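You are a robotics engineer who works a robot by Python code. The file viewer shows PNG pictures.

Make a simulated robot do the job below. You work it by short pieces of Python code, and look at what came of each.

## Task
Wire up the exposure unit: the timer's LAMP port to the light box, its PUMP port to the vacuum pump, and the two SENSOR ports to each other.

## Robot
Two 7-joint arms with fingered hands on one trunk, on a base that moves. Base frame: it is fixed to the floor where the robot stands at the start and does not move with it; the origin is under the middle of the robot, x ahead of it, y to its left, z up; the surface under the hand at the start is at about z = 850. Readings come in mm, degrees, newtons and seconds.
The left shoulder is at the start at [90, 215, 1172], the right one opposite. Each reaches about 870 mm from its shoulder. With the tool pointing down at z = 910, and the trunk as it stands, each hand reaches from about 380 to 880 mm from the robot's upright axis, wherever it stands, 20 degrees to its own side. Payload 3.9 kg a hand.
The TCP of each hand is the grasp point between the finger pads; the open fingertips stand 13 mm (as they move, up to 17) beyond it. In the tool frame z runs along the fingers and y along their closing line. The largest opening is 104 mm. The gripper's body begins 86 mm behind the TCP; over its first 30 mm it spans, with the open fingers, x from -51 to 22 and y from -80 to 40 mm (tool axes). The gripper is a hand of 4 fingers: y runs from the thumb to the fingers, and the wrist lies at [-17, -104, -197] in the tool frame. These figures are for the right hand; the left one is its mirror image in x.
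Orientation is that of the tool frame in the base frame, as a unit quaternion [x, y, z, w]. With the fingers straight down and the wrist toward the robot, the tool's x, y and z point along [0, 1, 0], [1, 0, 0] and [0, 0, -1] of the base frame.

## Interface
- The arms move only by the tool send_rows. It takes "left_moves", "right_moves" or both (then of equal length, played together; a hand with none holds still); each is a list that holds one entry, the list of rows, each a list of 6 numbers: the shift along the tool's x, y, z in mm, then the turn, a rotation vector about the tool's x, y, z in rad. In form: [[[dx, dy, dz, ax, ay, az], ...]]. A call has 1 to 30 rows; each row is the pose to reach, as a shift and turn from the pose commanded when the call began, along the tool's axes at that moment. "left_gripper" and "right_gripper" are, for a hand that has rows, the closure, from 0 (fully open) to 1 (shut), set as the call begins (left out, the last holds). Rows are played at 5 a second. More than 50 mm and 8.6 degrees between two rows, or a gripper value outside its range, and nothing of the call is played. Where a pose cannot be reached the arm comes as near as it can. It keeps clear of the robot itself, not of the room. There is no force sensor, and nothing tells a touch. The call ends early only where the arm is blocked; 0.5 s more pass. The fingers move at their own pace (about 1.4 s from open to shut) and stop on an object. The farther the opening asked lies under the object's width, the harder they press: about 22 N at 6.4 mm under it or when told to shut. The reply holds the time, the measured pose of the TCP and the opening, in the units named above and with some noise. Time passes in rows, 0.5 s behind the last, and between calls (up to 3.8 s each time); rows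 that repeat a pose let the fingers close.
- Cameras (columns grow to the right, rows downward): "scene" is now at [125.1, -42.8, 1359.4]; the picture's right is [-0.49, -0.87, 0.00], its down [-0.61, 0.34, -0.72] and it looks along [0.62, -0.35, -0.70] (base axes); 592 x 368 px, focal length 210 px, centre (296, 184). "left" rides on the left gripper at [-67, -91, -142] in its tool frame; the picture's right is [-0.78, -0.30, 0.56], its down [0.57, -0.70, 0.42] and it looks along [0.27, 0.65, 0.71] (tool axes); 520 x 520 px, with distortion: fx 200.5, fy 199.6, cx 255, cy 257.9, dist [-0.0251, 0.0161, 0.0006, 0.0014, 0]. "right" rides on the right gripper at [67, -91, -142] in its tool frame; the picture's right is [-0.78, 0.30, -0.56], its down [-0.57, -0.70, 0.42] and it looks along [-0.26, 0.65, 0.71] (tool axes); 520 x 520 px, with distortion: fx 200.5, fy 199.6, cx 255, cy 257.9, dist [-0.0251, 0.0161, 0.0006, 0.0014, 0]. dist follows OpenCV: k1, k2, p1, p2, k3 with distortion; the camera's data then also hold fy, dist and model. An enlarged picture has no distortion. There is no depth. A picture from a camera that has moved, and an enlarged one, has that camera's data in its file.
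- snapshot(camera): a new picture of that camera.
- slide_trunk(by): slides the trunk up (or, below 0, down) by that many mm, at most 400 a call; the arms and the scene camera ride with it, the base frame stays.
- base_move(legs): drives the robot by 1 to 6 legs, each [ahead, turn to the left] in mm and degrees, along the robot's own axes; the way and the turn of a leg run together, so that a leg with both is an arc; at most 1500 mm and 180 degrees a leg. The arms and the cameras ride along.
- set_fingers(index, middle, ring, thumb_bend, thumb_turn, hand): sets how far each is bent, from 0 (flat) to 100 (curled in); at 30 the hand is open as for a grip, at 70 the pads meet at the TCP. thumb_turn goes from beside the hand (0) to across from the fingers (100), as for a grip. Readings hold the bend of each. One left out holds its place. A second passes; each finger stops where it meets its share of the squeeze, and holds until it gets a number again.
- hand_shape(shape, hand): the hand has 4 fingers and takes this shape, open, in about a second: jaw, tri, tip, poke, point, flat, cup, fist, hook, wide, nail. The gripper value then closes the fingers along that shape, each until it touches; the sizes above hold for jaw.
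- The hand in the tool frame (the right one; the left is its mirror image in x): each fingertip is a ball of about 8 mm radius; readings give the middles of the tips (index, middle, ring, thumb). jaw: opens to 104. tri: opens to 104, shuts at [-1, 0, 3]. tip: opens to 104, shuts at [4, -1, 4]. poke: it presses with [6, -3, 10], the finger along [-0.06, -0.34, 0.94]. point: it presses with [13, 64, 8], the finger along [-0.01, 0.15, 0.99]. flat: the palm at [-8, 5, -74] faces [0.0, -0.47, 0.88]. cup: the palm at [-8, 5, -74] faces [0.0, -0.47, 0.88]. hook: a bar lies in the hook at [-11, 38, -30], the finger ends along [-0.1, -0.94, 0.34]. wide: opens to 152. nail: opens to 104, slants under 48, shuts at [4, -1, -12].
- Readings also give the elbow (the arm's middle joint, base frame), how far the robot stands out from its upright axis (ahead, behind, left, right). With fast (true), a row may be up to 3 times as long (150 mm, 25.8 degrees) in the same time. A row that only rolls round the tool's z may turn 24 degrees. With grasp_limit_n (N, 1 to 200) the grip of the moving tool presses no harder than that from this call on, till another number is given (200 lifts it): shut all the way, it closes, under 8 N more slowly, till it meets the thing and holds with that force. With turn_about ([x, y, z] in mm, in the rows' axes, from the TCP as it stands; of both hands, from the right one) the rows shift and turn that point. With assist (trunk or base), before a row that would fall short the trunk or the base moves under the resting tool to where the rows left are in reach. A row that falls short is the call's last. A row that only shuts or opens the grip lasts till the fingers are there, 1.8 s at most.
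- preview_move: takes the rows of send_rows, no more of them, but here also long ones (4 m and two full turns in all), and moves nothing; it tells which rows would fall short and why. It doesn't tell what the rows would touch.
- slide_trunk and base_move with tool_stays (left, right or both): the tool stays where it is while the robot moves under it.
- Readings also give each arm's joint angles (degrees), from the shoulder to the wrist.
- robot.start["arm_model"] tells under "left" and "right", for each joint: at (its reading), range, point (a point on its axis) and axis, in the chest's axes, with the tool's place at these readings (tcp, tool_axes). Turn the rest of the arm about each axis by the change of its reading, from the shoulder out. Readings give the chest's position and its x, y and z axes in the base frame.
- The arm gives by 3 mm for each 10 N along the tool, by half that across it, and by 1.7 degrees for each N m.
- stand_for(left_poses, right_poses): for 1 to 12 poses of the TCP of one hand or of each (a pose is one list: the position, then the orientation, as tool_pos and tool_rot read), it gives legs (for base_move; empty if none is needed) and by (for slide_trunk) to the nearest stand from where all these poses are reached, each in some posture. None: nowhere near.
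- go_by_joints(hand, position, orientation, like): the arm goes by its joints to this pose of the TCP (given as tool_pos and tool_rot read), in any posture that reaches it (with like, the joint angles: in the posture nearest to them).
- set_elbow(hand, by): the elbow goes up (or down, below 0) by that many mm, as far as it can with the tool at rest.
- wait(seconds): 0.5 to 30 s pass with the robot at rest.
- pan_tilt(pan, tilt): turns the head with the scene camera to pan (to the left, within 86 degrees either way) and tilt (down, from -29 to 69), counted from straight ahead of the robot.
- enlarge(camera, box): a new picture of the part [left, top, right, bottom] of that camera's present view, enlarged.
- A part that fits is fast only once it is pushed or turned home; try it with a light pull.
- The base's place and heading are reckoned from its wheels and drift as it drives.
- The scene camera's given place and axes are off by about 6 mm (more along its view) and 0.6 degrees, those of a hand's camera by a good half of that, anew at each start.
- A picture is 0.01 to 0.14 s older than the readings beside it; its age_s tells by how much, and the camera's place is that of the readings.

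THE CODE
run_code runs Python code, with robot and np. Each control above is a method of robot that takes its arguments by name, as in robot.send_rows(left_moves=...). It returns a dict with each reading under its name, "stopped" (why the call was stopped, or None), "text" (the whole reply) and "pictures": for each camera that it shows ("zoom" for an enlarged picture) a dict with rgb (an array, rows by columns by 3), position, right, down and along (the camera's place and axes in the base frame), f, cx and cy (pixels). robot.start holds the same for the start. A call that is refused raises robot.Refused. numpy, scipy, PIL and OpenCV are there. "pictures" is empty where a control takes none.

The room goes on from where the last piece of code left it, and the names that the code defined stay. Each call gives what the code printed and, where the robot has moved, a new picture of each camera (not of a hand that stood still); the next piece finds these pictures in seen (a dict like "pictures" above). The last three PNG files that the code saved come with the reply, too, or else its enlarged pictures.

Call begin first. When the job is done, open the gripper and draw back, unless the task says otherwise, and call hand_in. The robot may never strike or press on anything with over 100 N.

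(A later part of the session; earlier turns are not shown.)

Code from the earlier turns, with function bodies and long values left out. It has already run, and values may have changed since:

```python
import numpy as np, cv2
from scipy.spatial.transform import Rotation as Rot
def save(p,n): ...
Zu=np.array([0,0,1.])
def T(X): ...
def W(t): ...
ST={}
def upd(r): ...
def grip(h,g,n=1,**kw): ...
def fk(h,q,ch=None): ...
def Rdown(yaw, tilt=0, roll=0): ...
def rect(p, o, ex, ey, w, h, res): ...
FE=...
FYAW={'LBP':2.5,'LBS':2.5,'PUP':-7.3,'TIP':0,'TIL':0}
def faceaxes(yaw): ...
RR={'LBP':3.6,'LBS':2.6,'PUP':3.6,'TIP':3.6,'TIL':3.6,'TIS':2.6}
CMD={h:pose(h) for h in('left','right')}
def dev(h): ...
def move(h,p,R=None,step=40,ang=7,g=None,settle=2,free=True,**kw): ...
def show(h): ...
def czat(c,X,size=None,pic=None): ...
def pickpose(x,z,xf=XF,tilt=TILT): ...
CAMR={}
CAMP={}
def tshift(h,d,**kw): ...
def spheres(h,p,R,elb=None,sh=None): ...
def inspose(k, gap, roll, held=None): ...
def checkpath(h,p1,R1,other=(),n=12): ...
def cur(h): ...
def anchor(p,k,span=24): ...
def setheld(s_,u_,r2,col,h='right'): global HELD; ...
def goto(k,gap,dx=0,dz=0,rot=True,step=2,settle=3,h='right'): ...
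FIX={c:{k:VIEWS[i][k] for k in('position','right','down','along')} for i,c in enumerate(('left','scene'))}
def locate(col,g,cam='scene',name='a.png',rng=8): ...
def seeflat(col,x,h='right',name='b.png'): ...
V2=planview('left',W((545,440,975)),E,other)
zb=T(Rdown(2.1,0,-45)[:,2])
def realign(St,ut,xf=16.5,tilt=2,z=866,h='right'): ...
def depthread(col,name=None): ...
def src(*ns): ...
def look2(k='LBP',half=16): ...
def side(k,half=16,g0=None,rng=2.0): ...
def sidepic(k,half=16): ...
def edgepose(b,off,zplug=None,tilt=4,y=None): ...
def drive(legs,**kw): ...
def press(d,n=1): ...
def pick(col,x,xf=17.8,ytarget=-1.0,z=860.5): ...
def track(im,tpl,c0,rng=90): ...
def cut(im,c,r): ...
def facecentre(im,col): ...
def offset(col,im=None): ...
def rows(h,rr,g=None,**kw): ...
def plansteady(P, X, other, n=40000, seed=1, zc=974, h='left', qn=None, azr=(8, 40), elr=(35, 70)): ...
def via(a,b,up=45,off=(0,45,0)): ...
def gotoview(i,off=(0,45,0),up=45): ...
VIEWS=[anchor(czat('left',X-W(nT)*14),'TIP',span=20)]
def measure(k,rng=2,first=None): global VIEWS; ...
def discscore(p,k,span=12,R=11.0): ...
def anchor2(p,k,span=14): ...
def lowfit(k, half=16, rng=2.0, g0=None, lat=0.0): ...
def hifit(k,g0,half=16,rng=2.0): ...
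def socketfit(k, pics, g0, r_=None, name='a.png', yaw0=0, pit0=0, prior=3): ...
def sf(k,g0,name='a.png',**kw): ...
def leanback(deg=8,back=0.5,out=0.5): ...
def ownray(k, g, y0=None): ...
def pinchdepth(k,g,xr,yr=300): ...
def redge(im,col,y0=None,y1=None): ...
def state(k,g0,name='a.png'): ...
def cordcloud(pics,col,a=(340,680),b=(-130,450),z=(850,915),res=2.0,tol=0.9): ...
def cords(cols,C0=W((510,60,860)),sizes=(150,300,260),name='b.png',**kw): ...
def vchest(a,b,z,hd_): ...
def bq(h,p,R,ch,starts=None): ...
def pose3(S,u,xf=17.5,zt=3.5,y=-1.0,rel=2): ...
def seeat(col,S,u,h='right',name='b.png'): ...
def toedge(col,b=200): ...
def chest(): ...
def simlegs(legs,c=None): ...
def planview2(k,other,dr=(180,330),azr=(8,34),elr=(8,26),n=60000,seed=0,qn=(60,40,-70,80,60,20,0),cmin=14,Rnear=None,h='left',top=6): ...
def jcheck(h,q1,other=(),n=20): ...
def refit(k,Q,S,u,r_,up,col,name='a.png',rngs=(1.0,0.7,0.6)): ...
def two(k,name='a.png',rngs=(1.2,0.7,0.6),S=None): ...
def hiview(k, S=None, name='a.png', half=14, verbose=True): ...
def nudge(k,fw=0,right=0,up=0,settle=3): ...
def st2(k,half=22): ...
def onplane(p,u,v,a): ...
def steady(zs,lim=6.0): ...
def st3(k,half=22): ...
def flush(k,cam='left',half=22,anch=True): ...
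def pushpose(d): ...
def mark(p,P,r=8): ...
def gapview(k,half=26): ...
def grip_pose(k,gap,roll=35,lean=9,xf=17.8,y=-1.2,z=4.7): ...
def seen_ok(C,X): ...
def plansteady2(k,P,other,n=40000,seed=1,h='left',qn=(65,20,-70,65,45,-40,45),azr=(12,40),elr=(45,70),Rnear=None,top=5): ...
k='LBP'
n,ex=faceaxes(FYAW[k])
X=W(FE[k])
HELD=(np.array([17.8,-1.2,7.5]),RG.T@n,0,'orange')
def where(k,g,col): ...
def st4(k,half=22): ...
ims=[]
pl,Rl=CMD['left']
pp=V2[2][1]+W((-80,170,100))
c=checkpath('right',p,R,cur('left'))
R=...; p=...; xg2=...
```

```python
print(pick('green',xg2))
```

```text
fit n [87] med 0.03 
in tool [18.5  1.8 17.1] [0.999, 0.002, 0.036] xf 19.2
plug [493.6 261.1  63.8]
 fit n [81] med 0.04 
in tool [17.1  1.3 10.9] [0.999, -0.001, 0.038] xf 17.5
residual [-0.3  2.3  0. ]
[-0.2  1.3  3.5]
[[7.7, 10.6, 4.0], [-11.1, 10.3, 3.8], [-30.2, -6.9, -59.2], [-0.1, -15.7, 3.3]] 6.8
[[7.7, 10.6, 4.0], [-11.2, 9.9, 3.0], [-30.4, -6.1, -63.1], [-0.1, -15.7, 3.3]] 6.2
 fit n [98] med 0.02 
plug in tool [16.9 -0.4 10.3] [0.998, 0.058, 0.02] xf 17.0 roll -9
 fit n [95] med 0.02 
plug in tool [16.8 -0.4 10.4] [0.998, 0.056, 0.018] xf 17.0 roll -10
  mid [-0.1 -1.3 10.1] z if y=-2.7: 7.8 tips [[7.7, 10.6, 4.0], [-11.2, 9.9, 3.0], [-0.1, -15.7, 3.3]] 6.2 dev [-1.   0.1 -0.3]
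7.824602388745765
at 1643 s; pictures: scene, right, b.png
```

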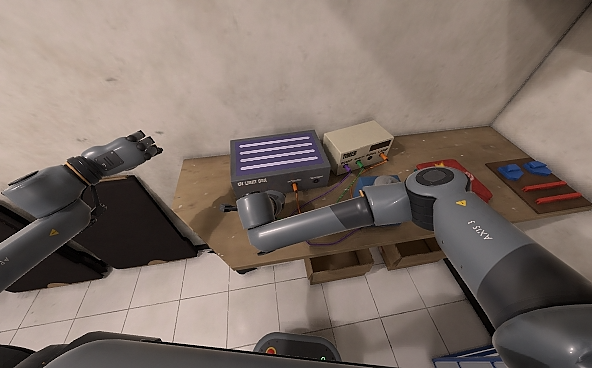

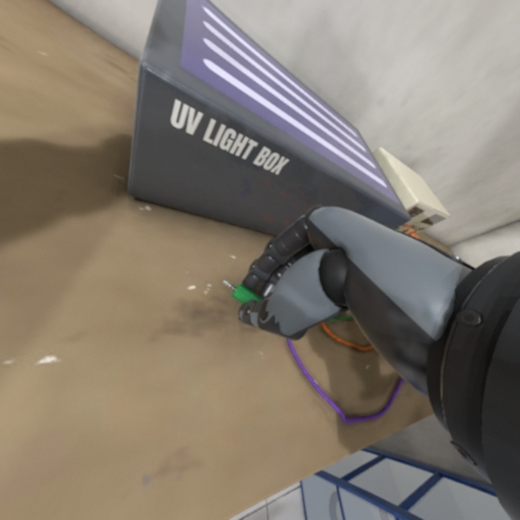

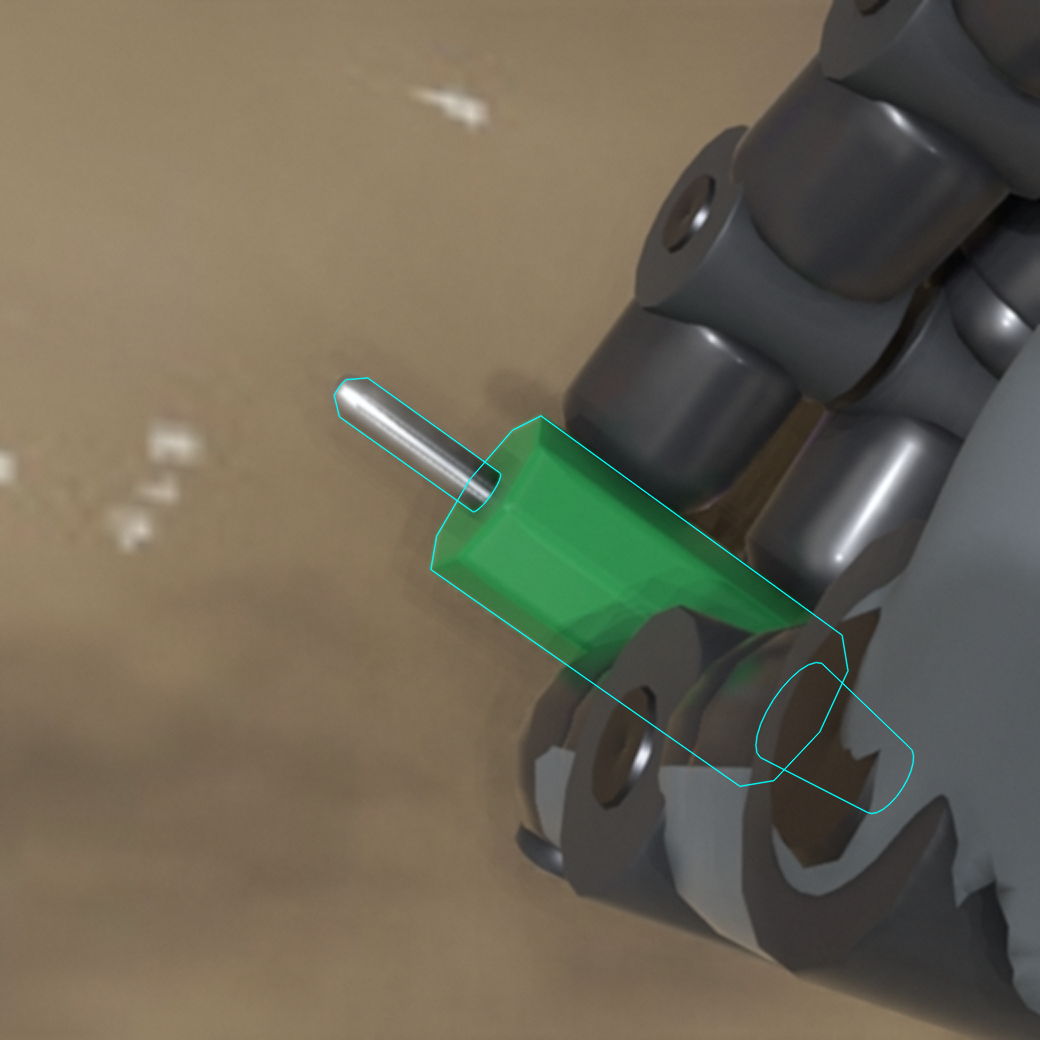

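```python
upd(robot.wait(seconds=3)); z1=depthread('green'); S1=HELD[0].copy()
move('right',W((490,230,910)),Rdown(-15,2,-8),step=10,ang=3,settle=2); z2=depthread('green')
if np.linalg.norm(HELD[0]-S1)<1.5:
    save(toedge('green',b=200),'a.png'); o,im=offset('green'); save(im,'b.png')
```

```text
fit n [94] med 0.02 
plug in tool [16.6 -0.8 10.5] [0.999, 0.048, 0.026] xf 16.8 roll -11
  mid [-0.2 -1.6 10.1] z if y=-2.7: 8.2 tips [[7.7, 10.6, 4.0], [-10.1, 9.9, 3.9], [-0.1, -15.7, 3.3]] 6.8 dev [-1.1  0.3 -0.6]
 fit n [116] med 0.02 
plug in tool [16.5 -0.5 11. ] [0.998, 0.048, 0.027] xf 16.7 roll -11
  mid [-0.2 -1.3 10.5] z if y=-2.7: 8.2 tips [[7.7, 10.6, 4.0], [-10.1, 9.9, 3.9], [-0.1, -15.7, 3.3]] 6.8 dev [-0.2  0.5 -1.6]
[ 33. 112.  33.   0.]
 fit n [109] med 0.04 
plug in tool [16.8 -1.2  9.9] [0.998, 0.053, 0.034] xf 17.1 roll -11
  mid [-0.2 -2.1  9.3] z if y=-2.0: 9.5 tips [[7.7, 10.6, 4.0], [-10.1, 9.9, 3.9], [0.2, -14.3, 2.6]] 7.3 dev [-0.5  0.5 -0.5]
  edge gap 18.3 side -1.5 plug mid in cmd tool [-0.3 -2.6  6.2] axis [1.0, 0.015, 0.017] roll -11
  edge gap 3.4 side -0.2 plug mid in cmd tool [-0.2 -2.8  6.8] axis [1.0, 0.031, -0.001] roll -11
  edge gap 1.3 side 0.7 plug mid in cmd tool [-0.1 -2.4  6. ] axis [0.999, 0.036, 0.028] roll -10
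   offset 3.53 span 25.0 (0.79 0.88) dev [ 0.2  1.3 -0.1] 7.1
at 1658 s; pictures: scene, right, left, a.png, b.png
```

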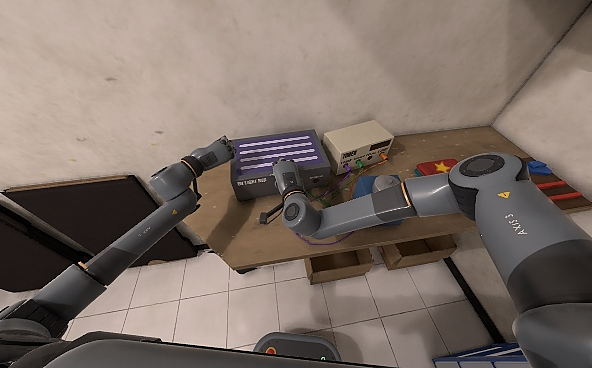

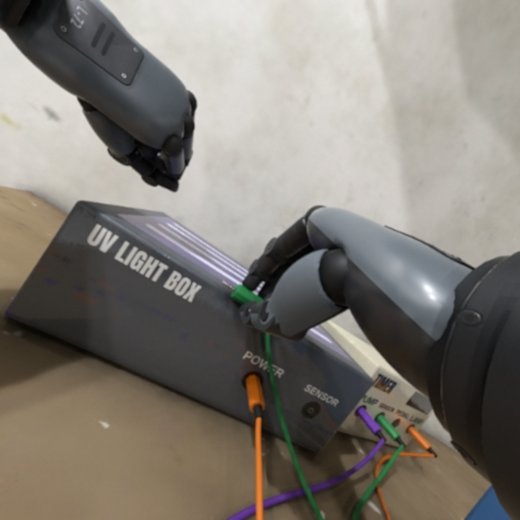

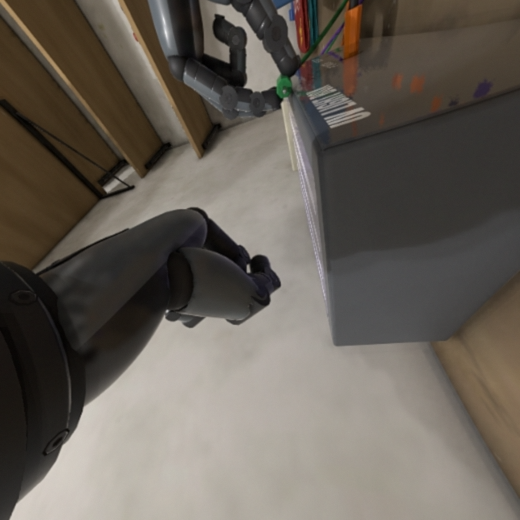

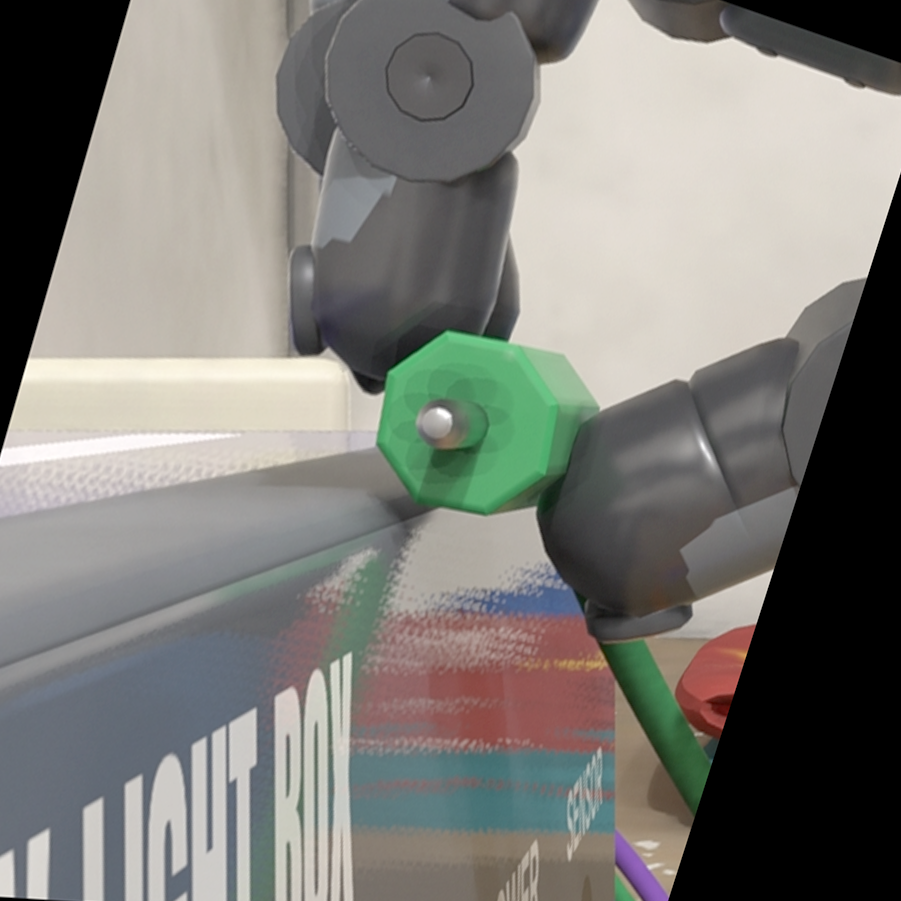

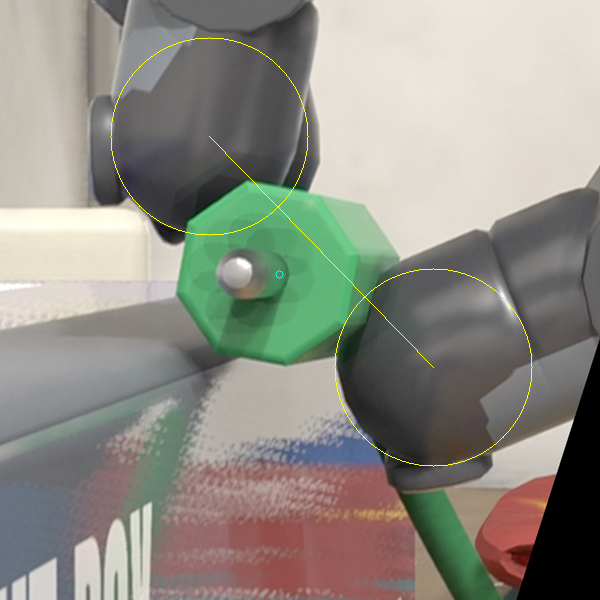

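```python
ims=[]; press(1.0); o,im=offset('green')
rows('right',[[0]*6]*3,None,grasp_limit_n=1.5); o,im=offset('green'); ims.append(im)
for i in range(8):
    if o<1.2: break
    press(0.6); o,im=offset('green'); ims.append(im)
save(np.hstack([ims[0],ims[len(ims)//2],ims[-1]]),'a.png'); depthread('green')
```

```text
offset 3.41 span 25.1 (0.79 0.90) dev [-0.4  1.2  0.4] 7.1
   offset 3.31 span 26.0 (0.82 0.92) dev [-0.6  1.   0.3] 7.0
   offset 3.26 span 26.0 (0.80 0.93) dev [-1.   1.   0.6] 7.7
   offset 2.96 span 25.8 (0.80 0.95) dev [-1.   0.9  0.9] 7.8
   offset 2.58 span 25.9 (0.80 0.95) dev [-0.7  1.   3.2] 7.8
   offset 2.15 span 25.9 (0.79 0.95) dev [-0.7  1.   3.5] 7.8
   offset 1.67 span 25.9 (0.80 0.93) dev [-2.2  0.3  2.3] 7.9
   offset -1.33 span 25.8 (0.80 0.83) dev [ 2.1 -1.   2. ] 7.8
 fit n [111] med 0.05 
plug in tool [17.5 -1.2  4.9] [0.999, 0.03, 0.042] xf 17.6 roll -10
  mid [-0.1 -1.8  4.1] z if y=-2.3: 3.3 tips [[7.5, 12.6, 3.8], [-10.9, 10.8, 3.7], [-0.4, -16.3, 2.8]] 7.8 dev [ 2.1 -1.   2. ]
at 1665 s; pictures: scene, right, a.png
```

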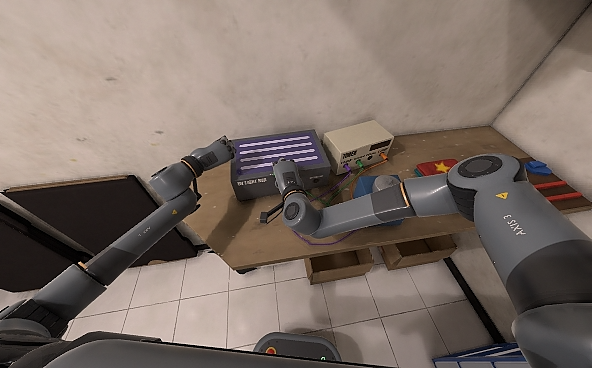

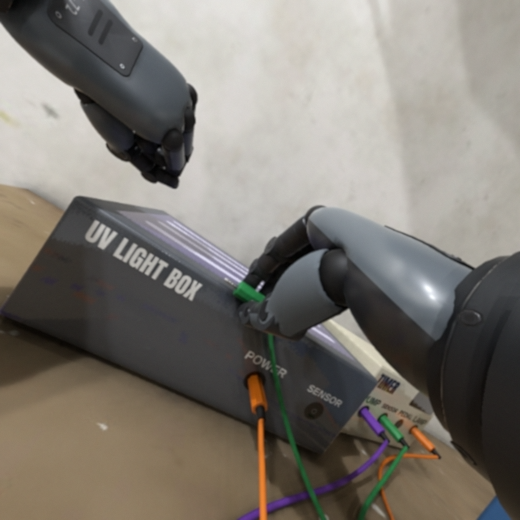

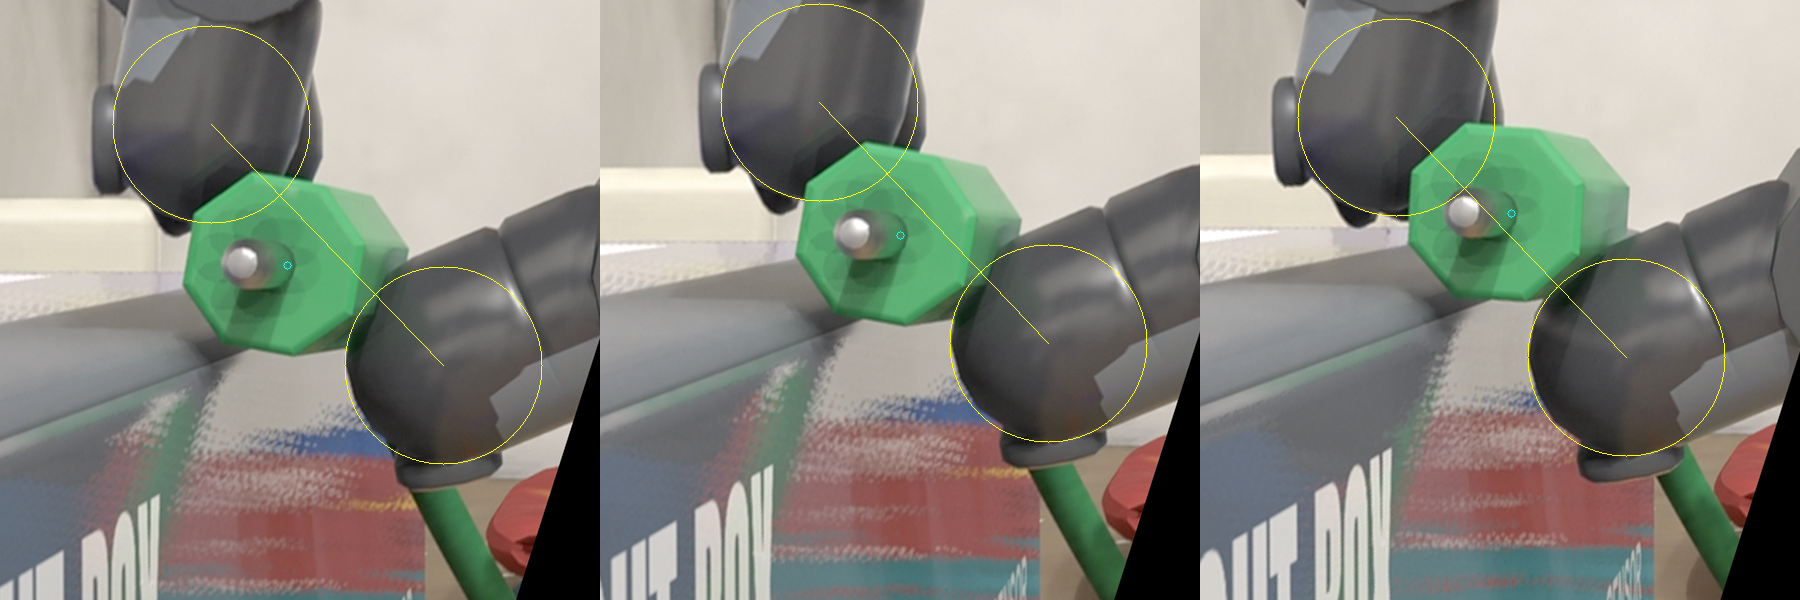

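```python
ims=[]; press(-2.0); o0,im=offset('green'); ims.append(im)
for N in (3,5,8,12):
    rows('right',[[0]*6]*4,None,grasp_limit_n=N); o,im=offset('green')
    if N in(5,12): ims.append(im)
    if o<o0-0.6: ims.append(im); break
upd(robot.wait(seconds=3)); o,im=offset('green')
save(np.hstack(ims[:2]+[im]),'a.png'); depthread('green')
```

```text
offset -1.32 span 26.2 (0.85 0.84) dev [ 1.9 -0.5  1.5] 7.6
   offset -1.38 span 25.7 (0.82 0.85) dev [ 2.  -0.4  1.6] 7.5
   offset -1.49 span 25.2 (0.83 0.81) dev [ 2.  -0.3  1.6] 7.5
   offset -1.56 span 24.4 (0.80 0.79) dev [ 1.9 -0.4  1.6] 7.2
   offset -1.58 span 23.8 (0.81 0.79) dev [ 1.9 -0.4  1.6] 6.2
   offset -1.61 span 23.8 (0.81 0.79) dev [ 1.9 -0.4  1.6] 6.2
 fit n [109] med 0.05 
plug in tool [17.3 -1.1  4.4] [0.998, 0.034, 0.052] xf 17.4 roll -9
  mid [-0.1 -1.7  3.6] z if y=-1.9: 3.1 tips [[8.5, 10.5, 4.3], [-10.5, 10.0, 4.0], [-1.0, -14.1, 1.9]] 6.2 dev [ 1.9 -0.4  1.6]
at 1672 s; pictures: scene, a.png
```

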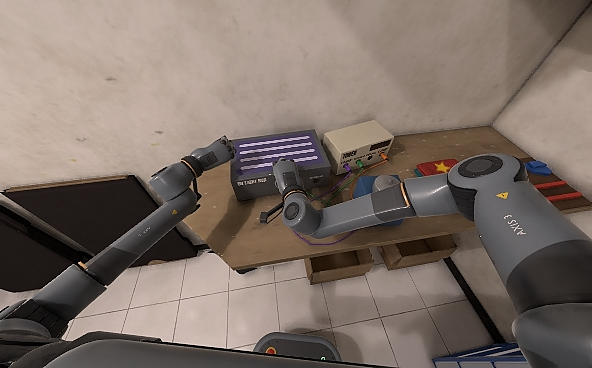

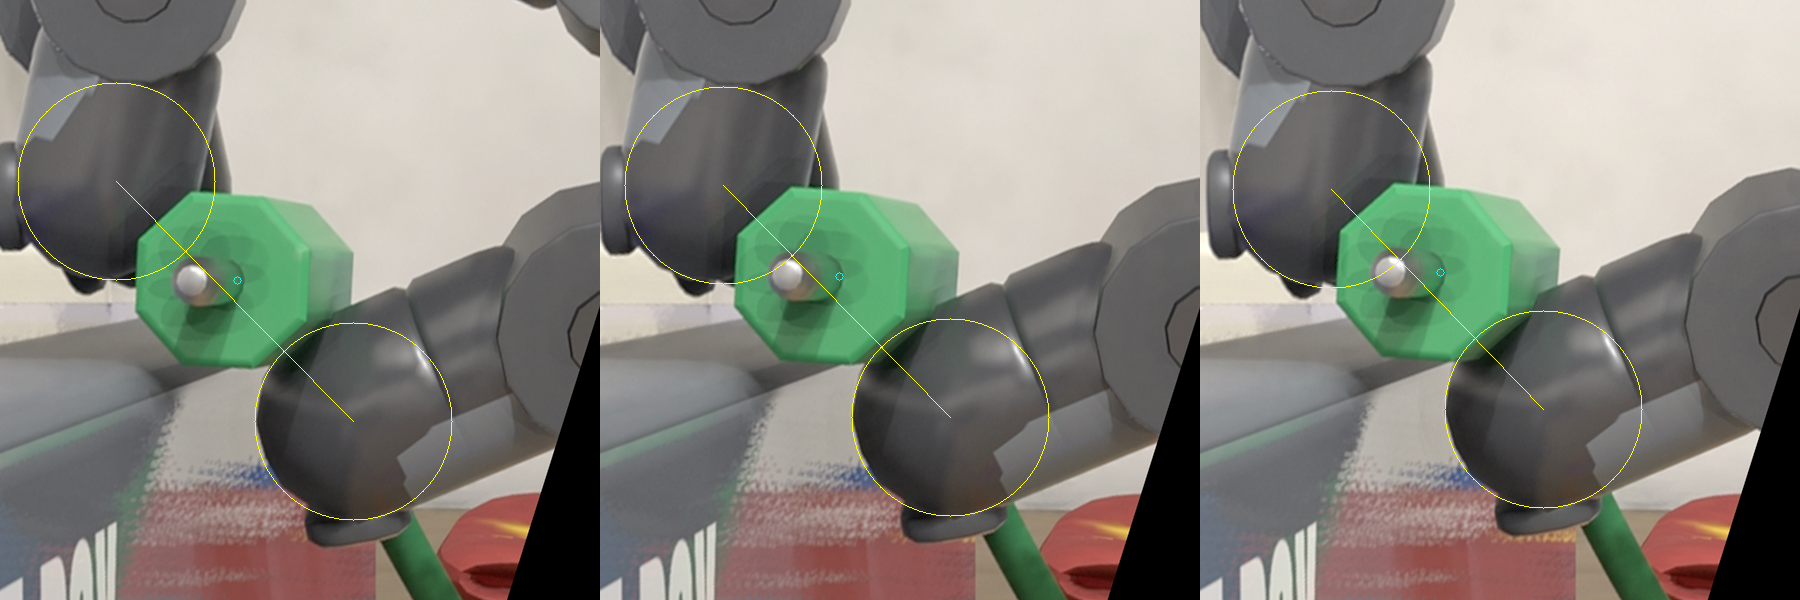

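```python
press(-12); p,R=CMD['right']; move('right',p-W(zb)*50,R,step=15,settle=0)
k='LBS'; n,ex=faceaxes(FYAW[k]); X=W(FE[k]); pI,RI=inspose(k,16,35)
for pp,R in [(W((530,110,1010)),Rdown(-40,3,-10)),(pI+Zu*95,RI)]:
    c=checkpath('right',pp,R,cur('left')); print(c)
    if c[3]>1 or c[0]<-5: break
    move('right',pp,R,step=12,ang=4,settle=1)
show('right'); depthread('green')
e,m_,qI=bq('right',*inspose(k,0,35),None); oth=spheres('right',*inspose(k,0,35),fk('right',qI)[2][3])
P=X+n*70-ex*60; P[2]=962; oS=plansteady2(k,P,oth,azr=(20,38),elr=(45,60))
oL=planview2(k,oth,dr=(170,260),azr=(22,40),elr=(13,20),Rnear=oS[0][2],cmin=16,qn=(20,30,-30,90,-10,0,-30))
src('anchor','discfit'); print(RR)
```

```text
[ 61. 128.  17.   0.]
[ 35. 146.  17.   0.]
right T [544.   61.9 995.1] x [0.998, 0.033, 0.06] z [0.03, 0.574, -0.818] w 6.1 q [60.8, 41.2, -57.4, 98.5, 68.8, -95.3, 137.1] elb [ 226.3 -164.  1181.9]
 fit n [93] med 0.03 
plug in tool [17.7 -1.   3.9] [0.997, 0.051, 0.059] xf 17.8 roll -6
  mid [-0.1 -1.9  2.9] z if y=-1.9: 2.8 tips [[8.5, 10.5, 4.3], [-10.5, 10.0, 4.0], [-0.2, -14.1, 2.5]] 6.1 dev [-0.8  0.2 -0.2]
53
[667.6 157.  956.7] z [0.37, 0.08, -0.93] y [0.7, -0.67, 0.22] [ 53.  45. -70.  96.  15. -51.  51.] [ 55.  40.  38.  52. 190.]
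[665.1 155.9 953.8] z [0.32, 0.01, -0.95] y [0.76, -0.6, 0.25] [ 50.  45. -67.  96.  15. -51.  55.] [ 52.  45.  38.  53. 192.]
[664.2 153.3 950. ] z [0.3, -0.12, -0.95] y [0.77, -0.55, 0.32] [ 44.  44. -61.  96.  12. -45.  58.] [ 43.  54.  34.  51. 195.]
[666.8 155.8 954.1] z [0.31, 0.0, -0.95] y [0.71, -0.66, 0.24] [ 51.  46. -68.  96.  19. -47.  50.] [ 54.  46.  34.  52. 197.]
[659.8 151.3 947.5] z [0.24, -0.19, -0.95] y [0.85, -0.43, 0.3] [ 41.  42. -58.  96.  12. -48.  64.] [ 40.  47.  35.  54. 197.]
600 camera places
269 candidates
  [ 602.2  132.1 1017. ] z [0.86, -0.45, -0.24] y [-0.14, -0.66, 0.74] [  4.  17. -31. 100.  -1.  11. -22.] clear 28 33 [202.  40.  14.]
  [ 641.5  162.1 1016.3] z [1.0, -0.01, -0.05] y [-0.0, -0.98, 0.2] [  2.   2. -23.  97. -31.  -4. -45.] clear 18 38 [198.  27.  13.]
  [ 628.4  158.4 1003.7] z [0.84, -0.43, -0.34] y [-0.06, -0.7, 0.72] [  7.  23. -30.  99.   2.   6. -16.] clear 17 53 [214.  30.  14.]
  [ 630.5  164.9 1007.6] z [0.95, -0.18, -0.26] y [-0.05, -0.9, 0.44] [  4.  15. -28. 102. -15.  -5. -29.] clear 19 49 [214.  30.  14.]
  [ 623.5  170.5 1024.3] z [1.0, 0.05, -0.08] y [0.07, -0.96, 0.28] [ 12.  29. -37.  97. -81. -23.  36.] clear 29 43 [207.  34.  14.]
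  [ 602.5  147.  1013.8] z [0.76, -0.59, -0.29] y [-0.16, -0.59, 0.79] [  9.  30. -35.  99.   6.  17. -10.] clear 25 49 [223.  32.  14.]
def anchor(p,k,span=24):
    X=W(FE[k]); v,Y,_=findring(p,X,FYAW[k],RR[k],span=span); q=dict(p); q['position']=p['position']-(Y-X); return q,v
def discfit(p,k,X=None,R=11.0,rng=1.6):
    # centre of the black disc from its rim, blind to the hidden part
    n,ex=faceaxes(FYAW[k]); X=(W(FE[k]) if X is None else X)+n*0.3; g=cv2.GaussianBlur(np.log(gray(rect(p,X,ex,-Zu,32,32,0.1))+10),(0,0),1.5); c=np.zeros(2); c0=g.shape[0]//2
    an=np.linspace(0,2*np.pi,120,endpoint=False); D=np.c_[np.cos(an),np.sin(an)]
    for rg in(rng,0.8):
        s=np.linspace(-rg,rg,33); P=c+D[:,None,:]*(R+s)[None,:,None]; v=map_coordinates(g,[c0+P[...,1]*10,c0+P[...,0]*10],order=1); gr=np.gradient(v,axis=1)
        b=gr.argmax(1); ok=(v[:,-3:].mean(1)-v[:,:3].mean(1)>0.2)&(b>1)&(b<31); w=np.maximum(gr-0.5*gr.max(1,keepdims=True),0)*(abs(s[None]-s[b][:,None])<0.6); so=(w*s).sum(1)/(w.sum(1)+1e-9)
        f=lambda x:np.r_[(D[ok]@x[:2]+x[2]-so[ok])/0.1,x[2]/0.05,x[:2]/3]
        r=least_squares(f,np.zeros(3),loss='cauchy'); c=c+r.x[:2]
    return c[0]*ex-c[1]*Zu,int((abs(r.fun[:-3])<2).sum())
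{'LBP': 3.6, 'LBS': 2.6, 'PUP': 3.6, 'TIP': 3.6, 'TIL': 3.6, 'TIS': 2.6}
at 1682 s; pictures: scene, right, 3371_zoom.png
```

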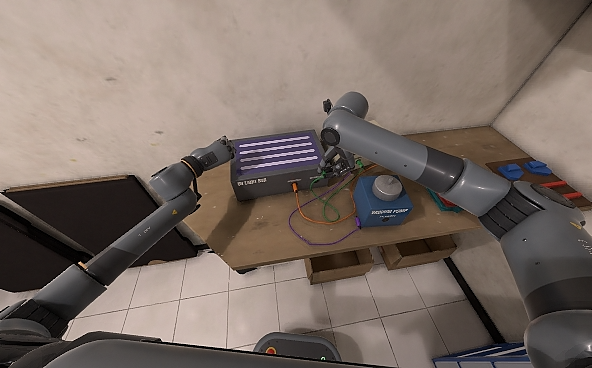

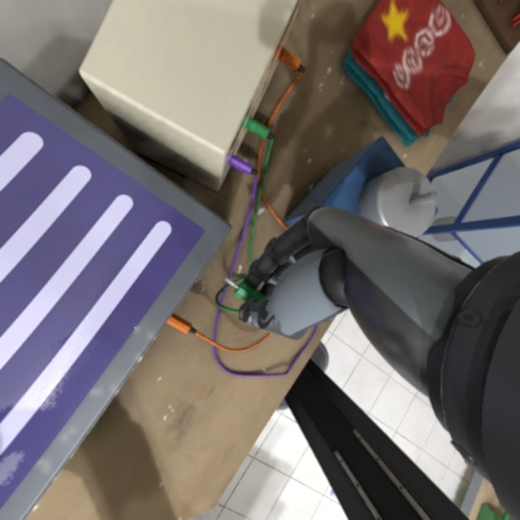

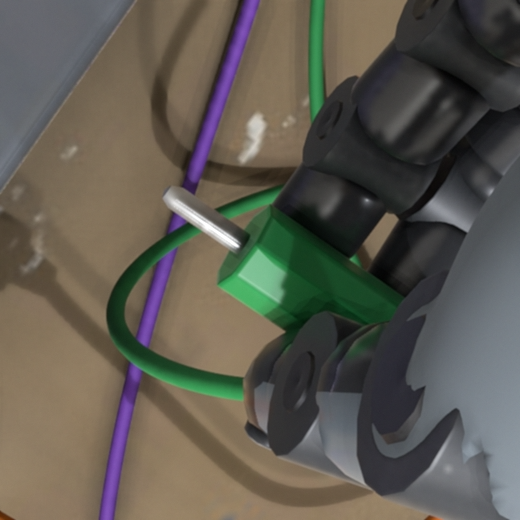

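```python
OBSP=[(oL[4][1],oL[4][2]),(oS[2][1]+Zu*30,oS[2][2])]; STD=oS[2]
v=(OBSP[0][0]+W((-50,150,60)),OBSP[0][1]); c=checkpath('left',*v,cur('right')); print(c)
pl,Rl=CMD['left']; move('left',pl+W((-20,20,50)),Rl,step=30,settle=0); move('left',*v,step=30,settle=2); show('left')
save(czat('left',W((510,60,910)),230),'a.png'); save(czat('scene',W((510,40,910)),130),'b.png')
```

```text
[ 38. 195.  17.   0.]
left T [ 576.1  320.7 1085.4] x [0.068, 0.287, 0.955] z [0.995, 0.044, -0.084] w 96.1 q [-16.3, 27.7, -16.6, 126.2, -30.4, -7.9, -22.8] elb [  84.1  585.4 1004.1]
Traceback (most recent call last):
  File "code313", line 4, in <module>
    save(czat('left',W((510,60,910)),230),'a.png'); save(czat('scene',W((510,40,910)),130),'b.png')
    ~~~~^^^^^^^^^^^^^^^^^^^^^^^^^^^^^^^^^^^^^^^^^^
  File "code4", line 4, in save
    def save(p,n): Image.fromarray(p['rgb'] if isinstance(p,dict) else p).save(n)
                   ~~~~~~~~~~~~~~~^^^^^^^^^^^^^^^^^^^^^^^^^^^^^^^^^^^^^^^
AttributeError: 'NoneType' object has no attribute '__array_interface__'
at 1685 s; pictures: scene, left
```

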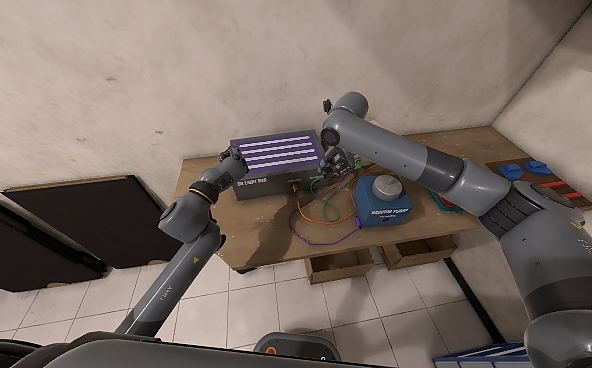

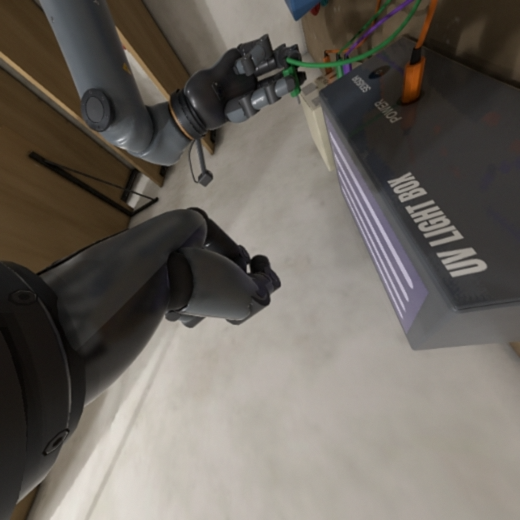

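```python
def aim(h,P,uv=(390,150)):
    # turn the hand about its camera so that P shows at pixel uv
    p,R=CMD[h]; C=p+R@CAMP[h]; u=uv[0] if h=='left' else 510-uv[0]; dc=np.array([(u-255)/200,(uv[1]-258)/200,1.]); d0=R@CAMR[h]@dc; d0/=np.linalg.norm(d0); d1=(P-C)/np.linalg.norm(P-C)
    ax=np.cross(d0,d1); R2=Rot.from_rotvec(ax/np.linalg.norm(ax)*np.arccos(d0@d1)).as_matrix()@R; return C-R2@CAMP[h],R2
v=aim('left',W((490,50,910)),(350,110)); c=checkpath('left',*v,cur('right')); print(c)
if c[0]>10 and c[1]>15 and c[3]<1: move('left',*v,step=30,settle=2)
pz=czat('left',W((490,50,910)),220)
if pz is not None: save(pz,'a.png')
save(czat('scene',W((500,40,900)),130),'b.png')
```

```text
[ 88. 153.  17.   0.]
at 1686 s; pictures: scene, left, a.png, b.png
```

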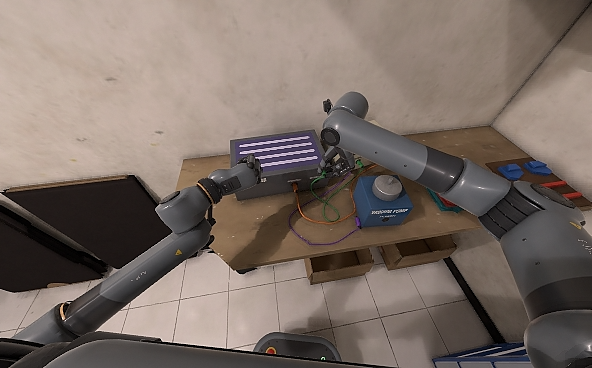

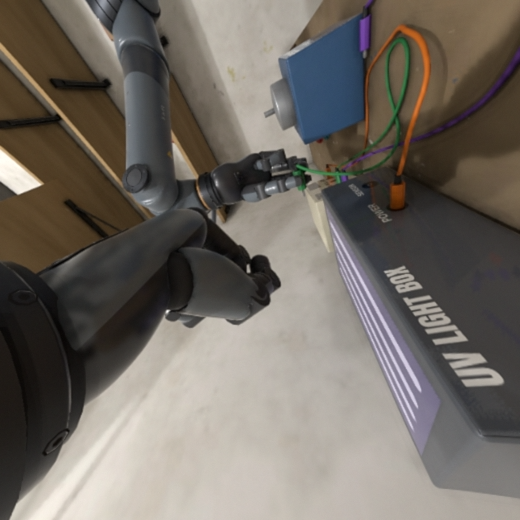

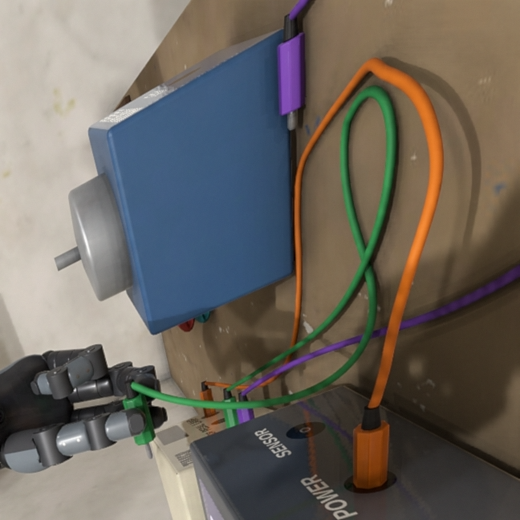

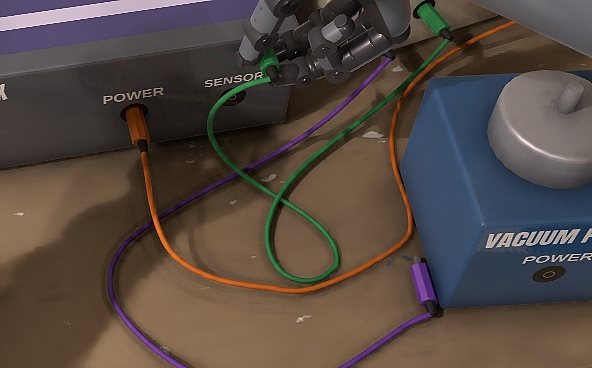

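```python
pI,RI=inspose(k,14,35)
for pp in (pI-n*55+Zu*70,pI-n*65+Zu*18,pI-n*20+Zu*5,pI):
    c=checkpath('right',pp,RI,cur('left')); print(c)
    if c[3]>1 or c[1]<15: break
    move('right',pp,RI,step=10,ang=4,settle=1)
show('right'); save(czat('left',W((500,50,900)),200),'a.png'); save(czat('scene',W((500,40,900)),130),'b.png')
```

```text
[ 37. 154.  20.   0.]
[ 27. 144.  22.   0.]
[ 27. 142.  27.   0.]
[  8. 139.  29.   0.]
right T [545.6  60.3 899.3] x [0.996, 0.041, 0.081] z [0.043, 0.578, -0.815] w 5.6 q [54.9, 37.7, -64.2, 92.1, 60.9, -84.1, 134.7] elb [ 217.  -153.3 1146.9]
at 1692 s; pictures: scene, right, a.png, b.png
```

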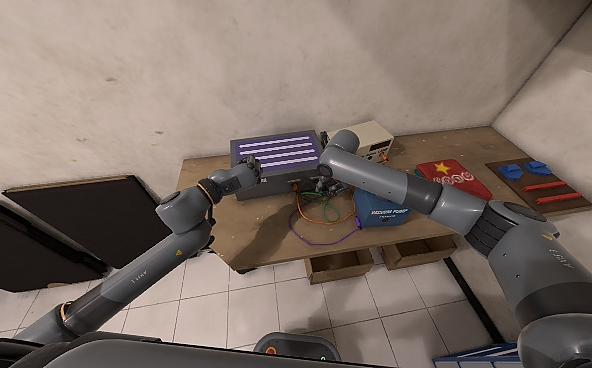

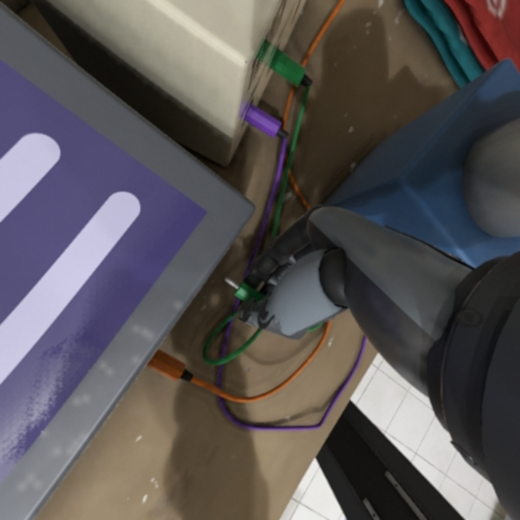

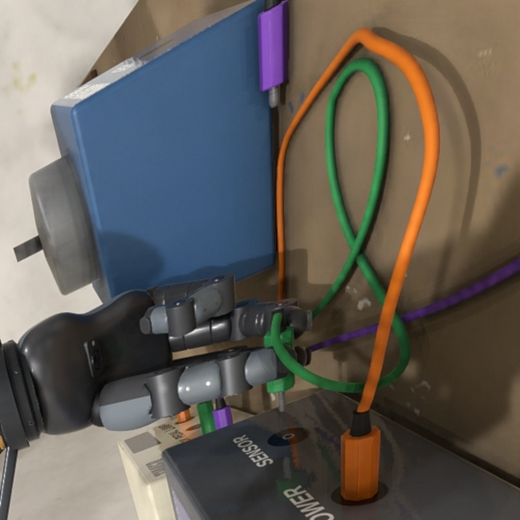

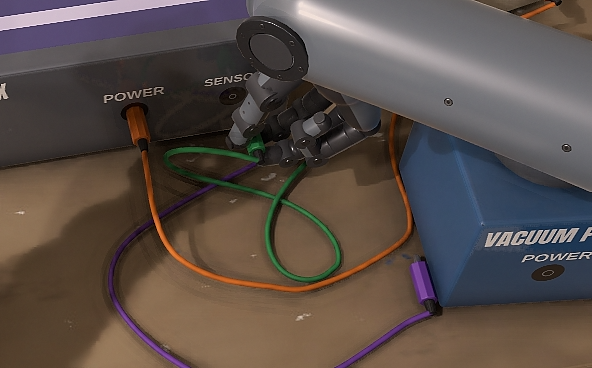

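```python
_anchor2=anchor2
def anchor2(p,k,span=14):
    if k in('LBS','LBP','PUP'):
        q,v=anchor(p,k,span=span+8); print('[ring %.2f]'%v,end=' '); return q
    return _anchor2(p,k,span)
v=(OBSP[0][0]+W((-15,40,30)),OBSP[0][1]); print(checkpath('left',*v,cur('right'))); move('left',*v,step=25,settle=0)
print(checkpath('left',*OBSP[0],cur('right'))); move('left',*OBSP[0],step=15,settle=3)
goto(k,8,rot=False); v=via(CMD['left'],OBSP[1],45,(0,45,0)); print(checkpath('left',*v,cur('right')))
m=measure(k,rng=3); show('left')
```

```text
[60. 75. 19.  0.]
[29. 42. 19.  0.]
[33. 43. 21.  0.]
[ring 0.84] [33. 43. 21.  0.] [ 8. 45. 24.  0.] True
[ring 0.91]  fit n [71, 92] med 0.04 
tip: gap 8.68 right 1.24 up 0.99 | axis right 0.3 up 0.0 deg
left T [663.2 153.  978.9] x [0.554, 0.83, 0.069] z [0.297, -0.119, -0.948] w 96.1 q [25.5, 11.6, -24.2, 95.5, 5.1, -59.1, 15.3] elb [ 273.8  447.3 1014.3]
at 1701 s; pictures: scene, right, left, a.png
```

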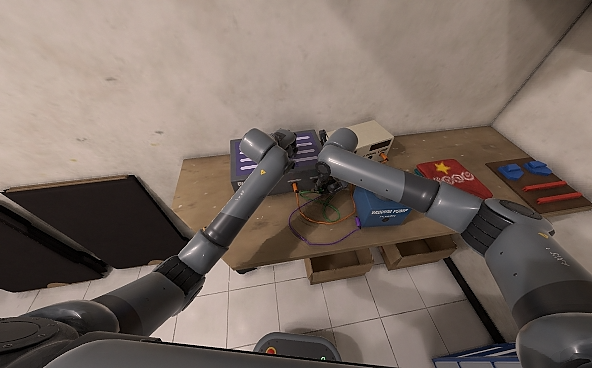

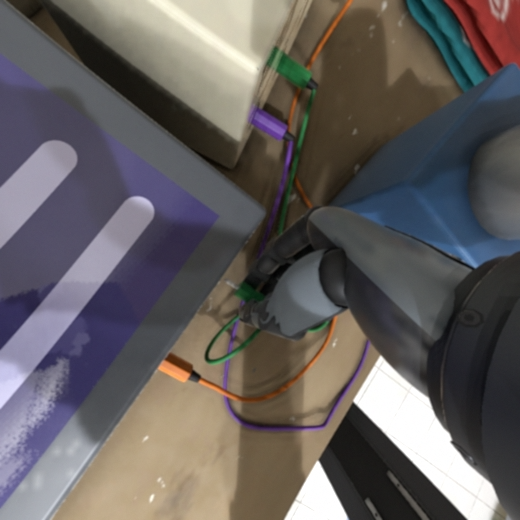

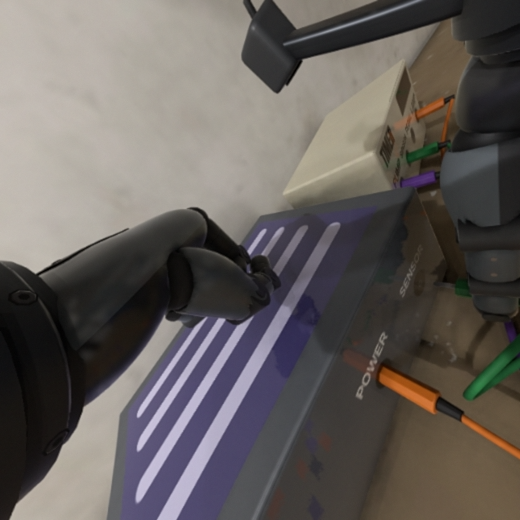

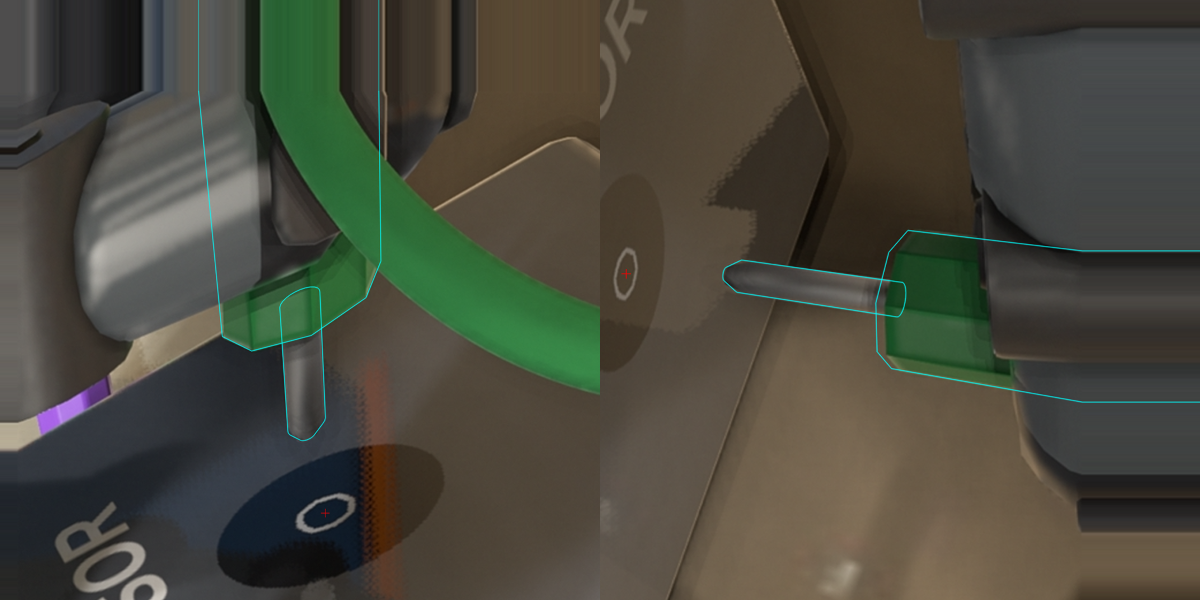

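```python
setheld(*m[:3],'green'); goto(k,3.5,rot=False); print(dev('right'))
m=measure(k,rng=1.5); setheld(*m[:3],'green'); goto(k,2.5,rot=False); print(dev('right'))
m=measure(k,rng=1.5)
```

```text
(array([-1.1,  0.5,  0.3]), array([ 0.1, -0.1, -0.2]))
[ring 0.92] [14. 43. 32.  0.] [29. 41. 31.  0.] True
[ring 0.81]  fit n [87, 87] med 0.02 
tip: gap 4.25 right -0.16 up 1.22 | axis right 0.1 up 0.1 deg
(array([0.5, 1.4, 0.2]), array([ 0.1, -0.1, -0.2]))
[ring 0.69] [33. 42. 32.  0.] [ 8. 42. 33.  0.] True
[ring 0.69]  fit n [89, 101] med 0.02 
tip: gap 1.18 right 0.87 up -0.73 | axis right 0.1 up 0.1 deg
at 1713 s; pictures: scene, right, a.png
```

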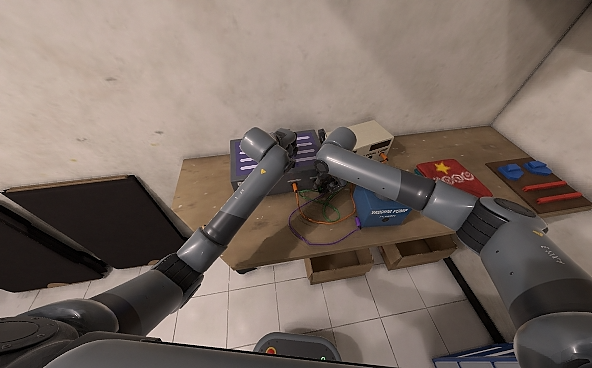

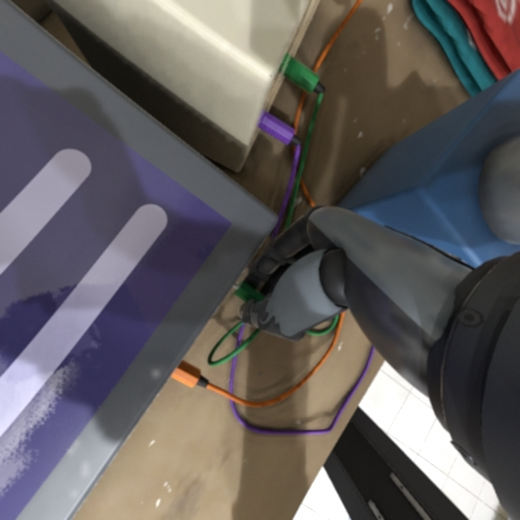

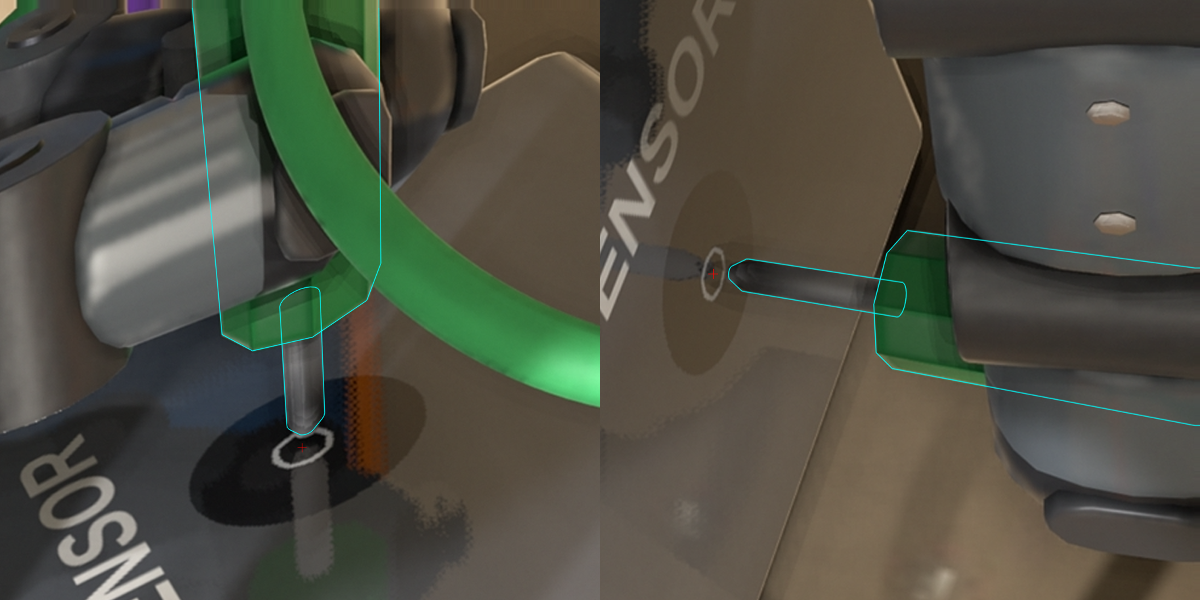

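```python
setheld(*m[:3],'green'); FIX['left']=FIX['left']
OFF=[VIEWS[1]['position']-czat('left',X-n*8)['position']]; print(T(OFF[0]))
def hv2(k,half=14):
    n,ex=faceaxes(FYAW[k]); X=W(FE[k]); p=czat('left',X-n*8); q=dict(p); q['position']=p['position']+OFF[0]
    d=X-q['position']; d/=np.linalg.norm(d); e2=np.cross(d,n); e2/=np.linalg.norm(e2); e2*=-np.sign(e2[2])
    im=rect(q,X-n*7,-n,e2,30,20,0.05); im=np.clip(255*(im/255.)**0.5*1.15,0,255).astype(np.uint8).copy()
    for gp in range(0,15):
        x=int(300+(gp-7)/0.05); cv2.line(im,(x,370),(x,400 if gp%2==0 else 385),(255,255,0),1)
        if gp%2==0: cv2.putText(im,str(gp),(x-6,365),0,0.4,(255,255,0),1)
    print('devR',dev('right')[0],ST['right_gripper_width']); return im[:400,:600]
nudge(k,0.0,-0.7,0.6); ims=[hv2(k)]
for i in range(2): nudge(k,1.0); ims.append(hv2(k))
save(np.hstack(ims),'a.png')
```

```text
[ 0.  -0.9  0.9]
devR [ 0.5 -0.6  1.2] 6.4
devR [-0.5 -0.8  1.1] 6.5
devR [0.2 1.  0.8] 6.8
at 1715 s; pictures: scene, a.png
```

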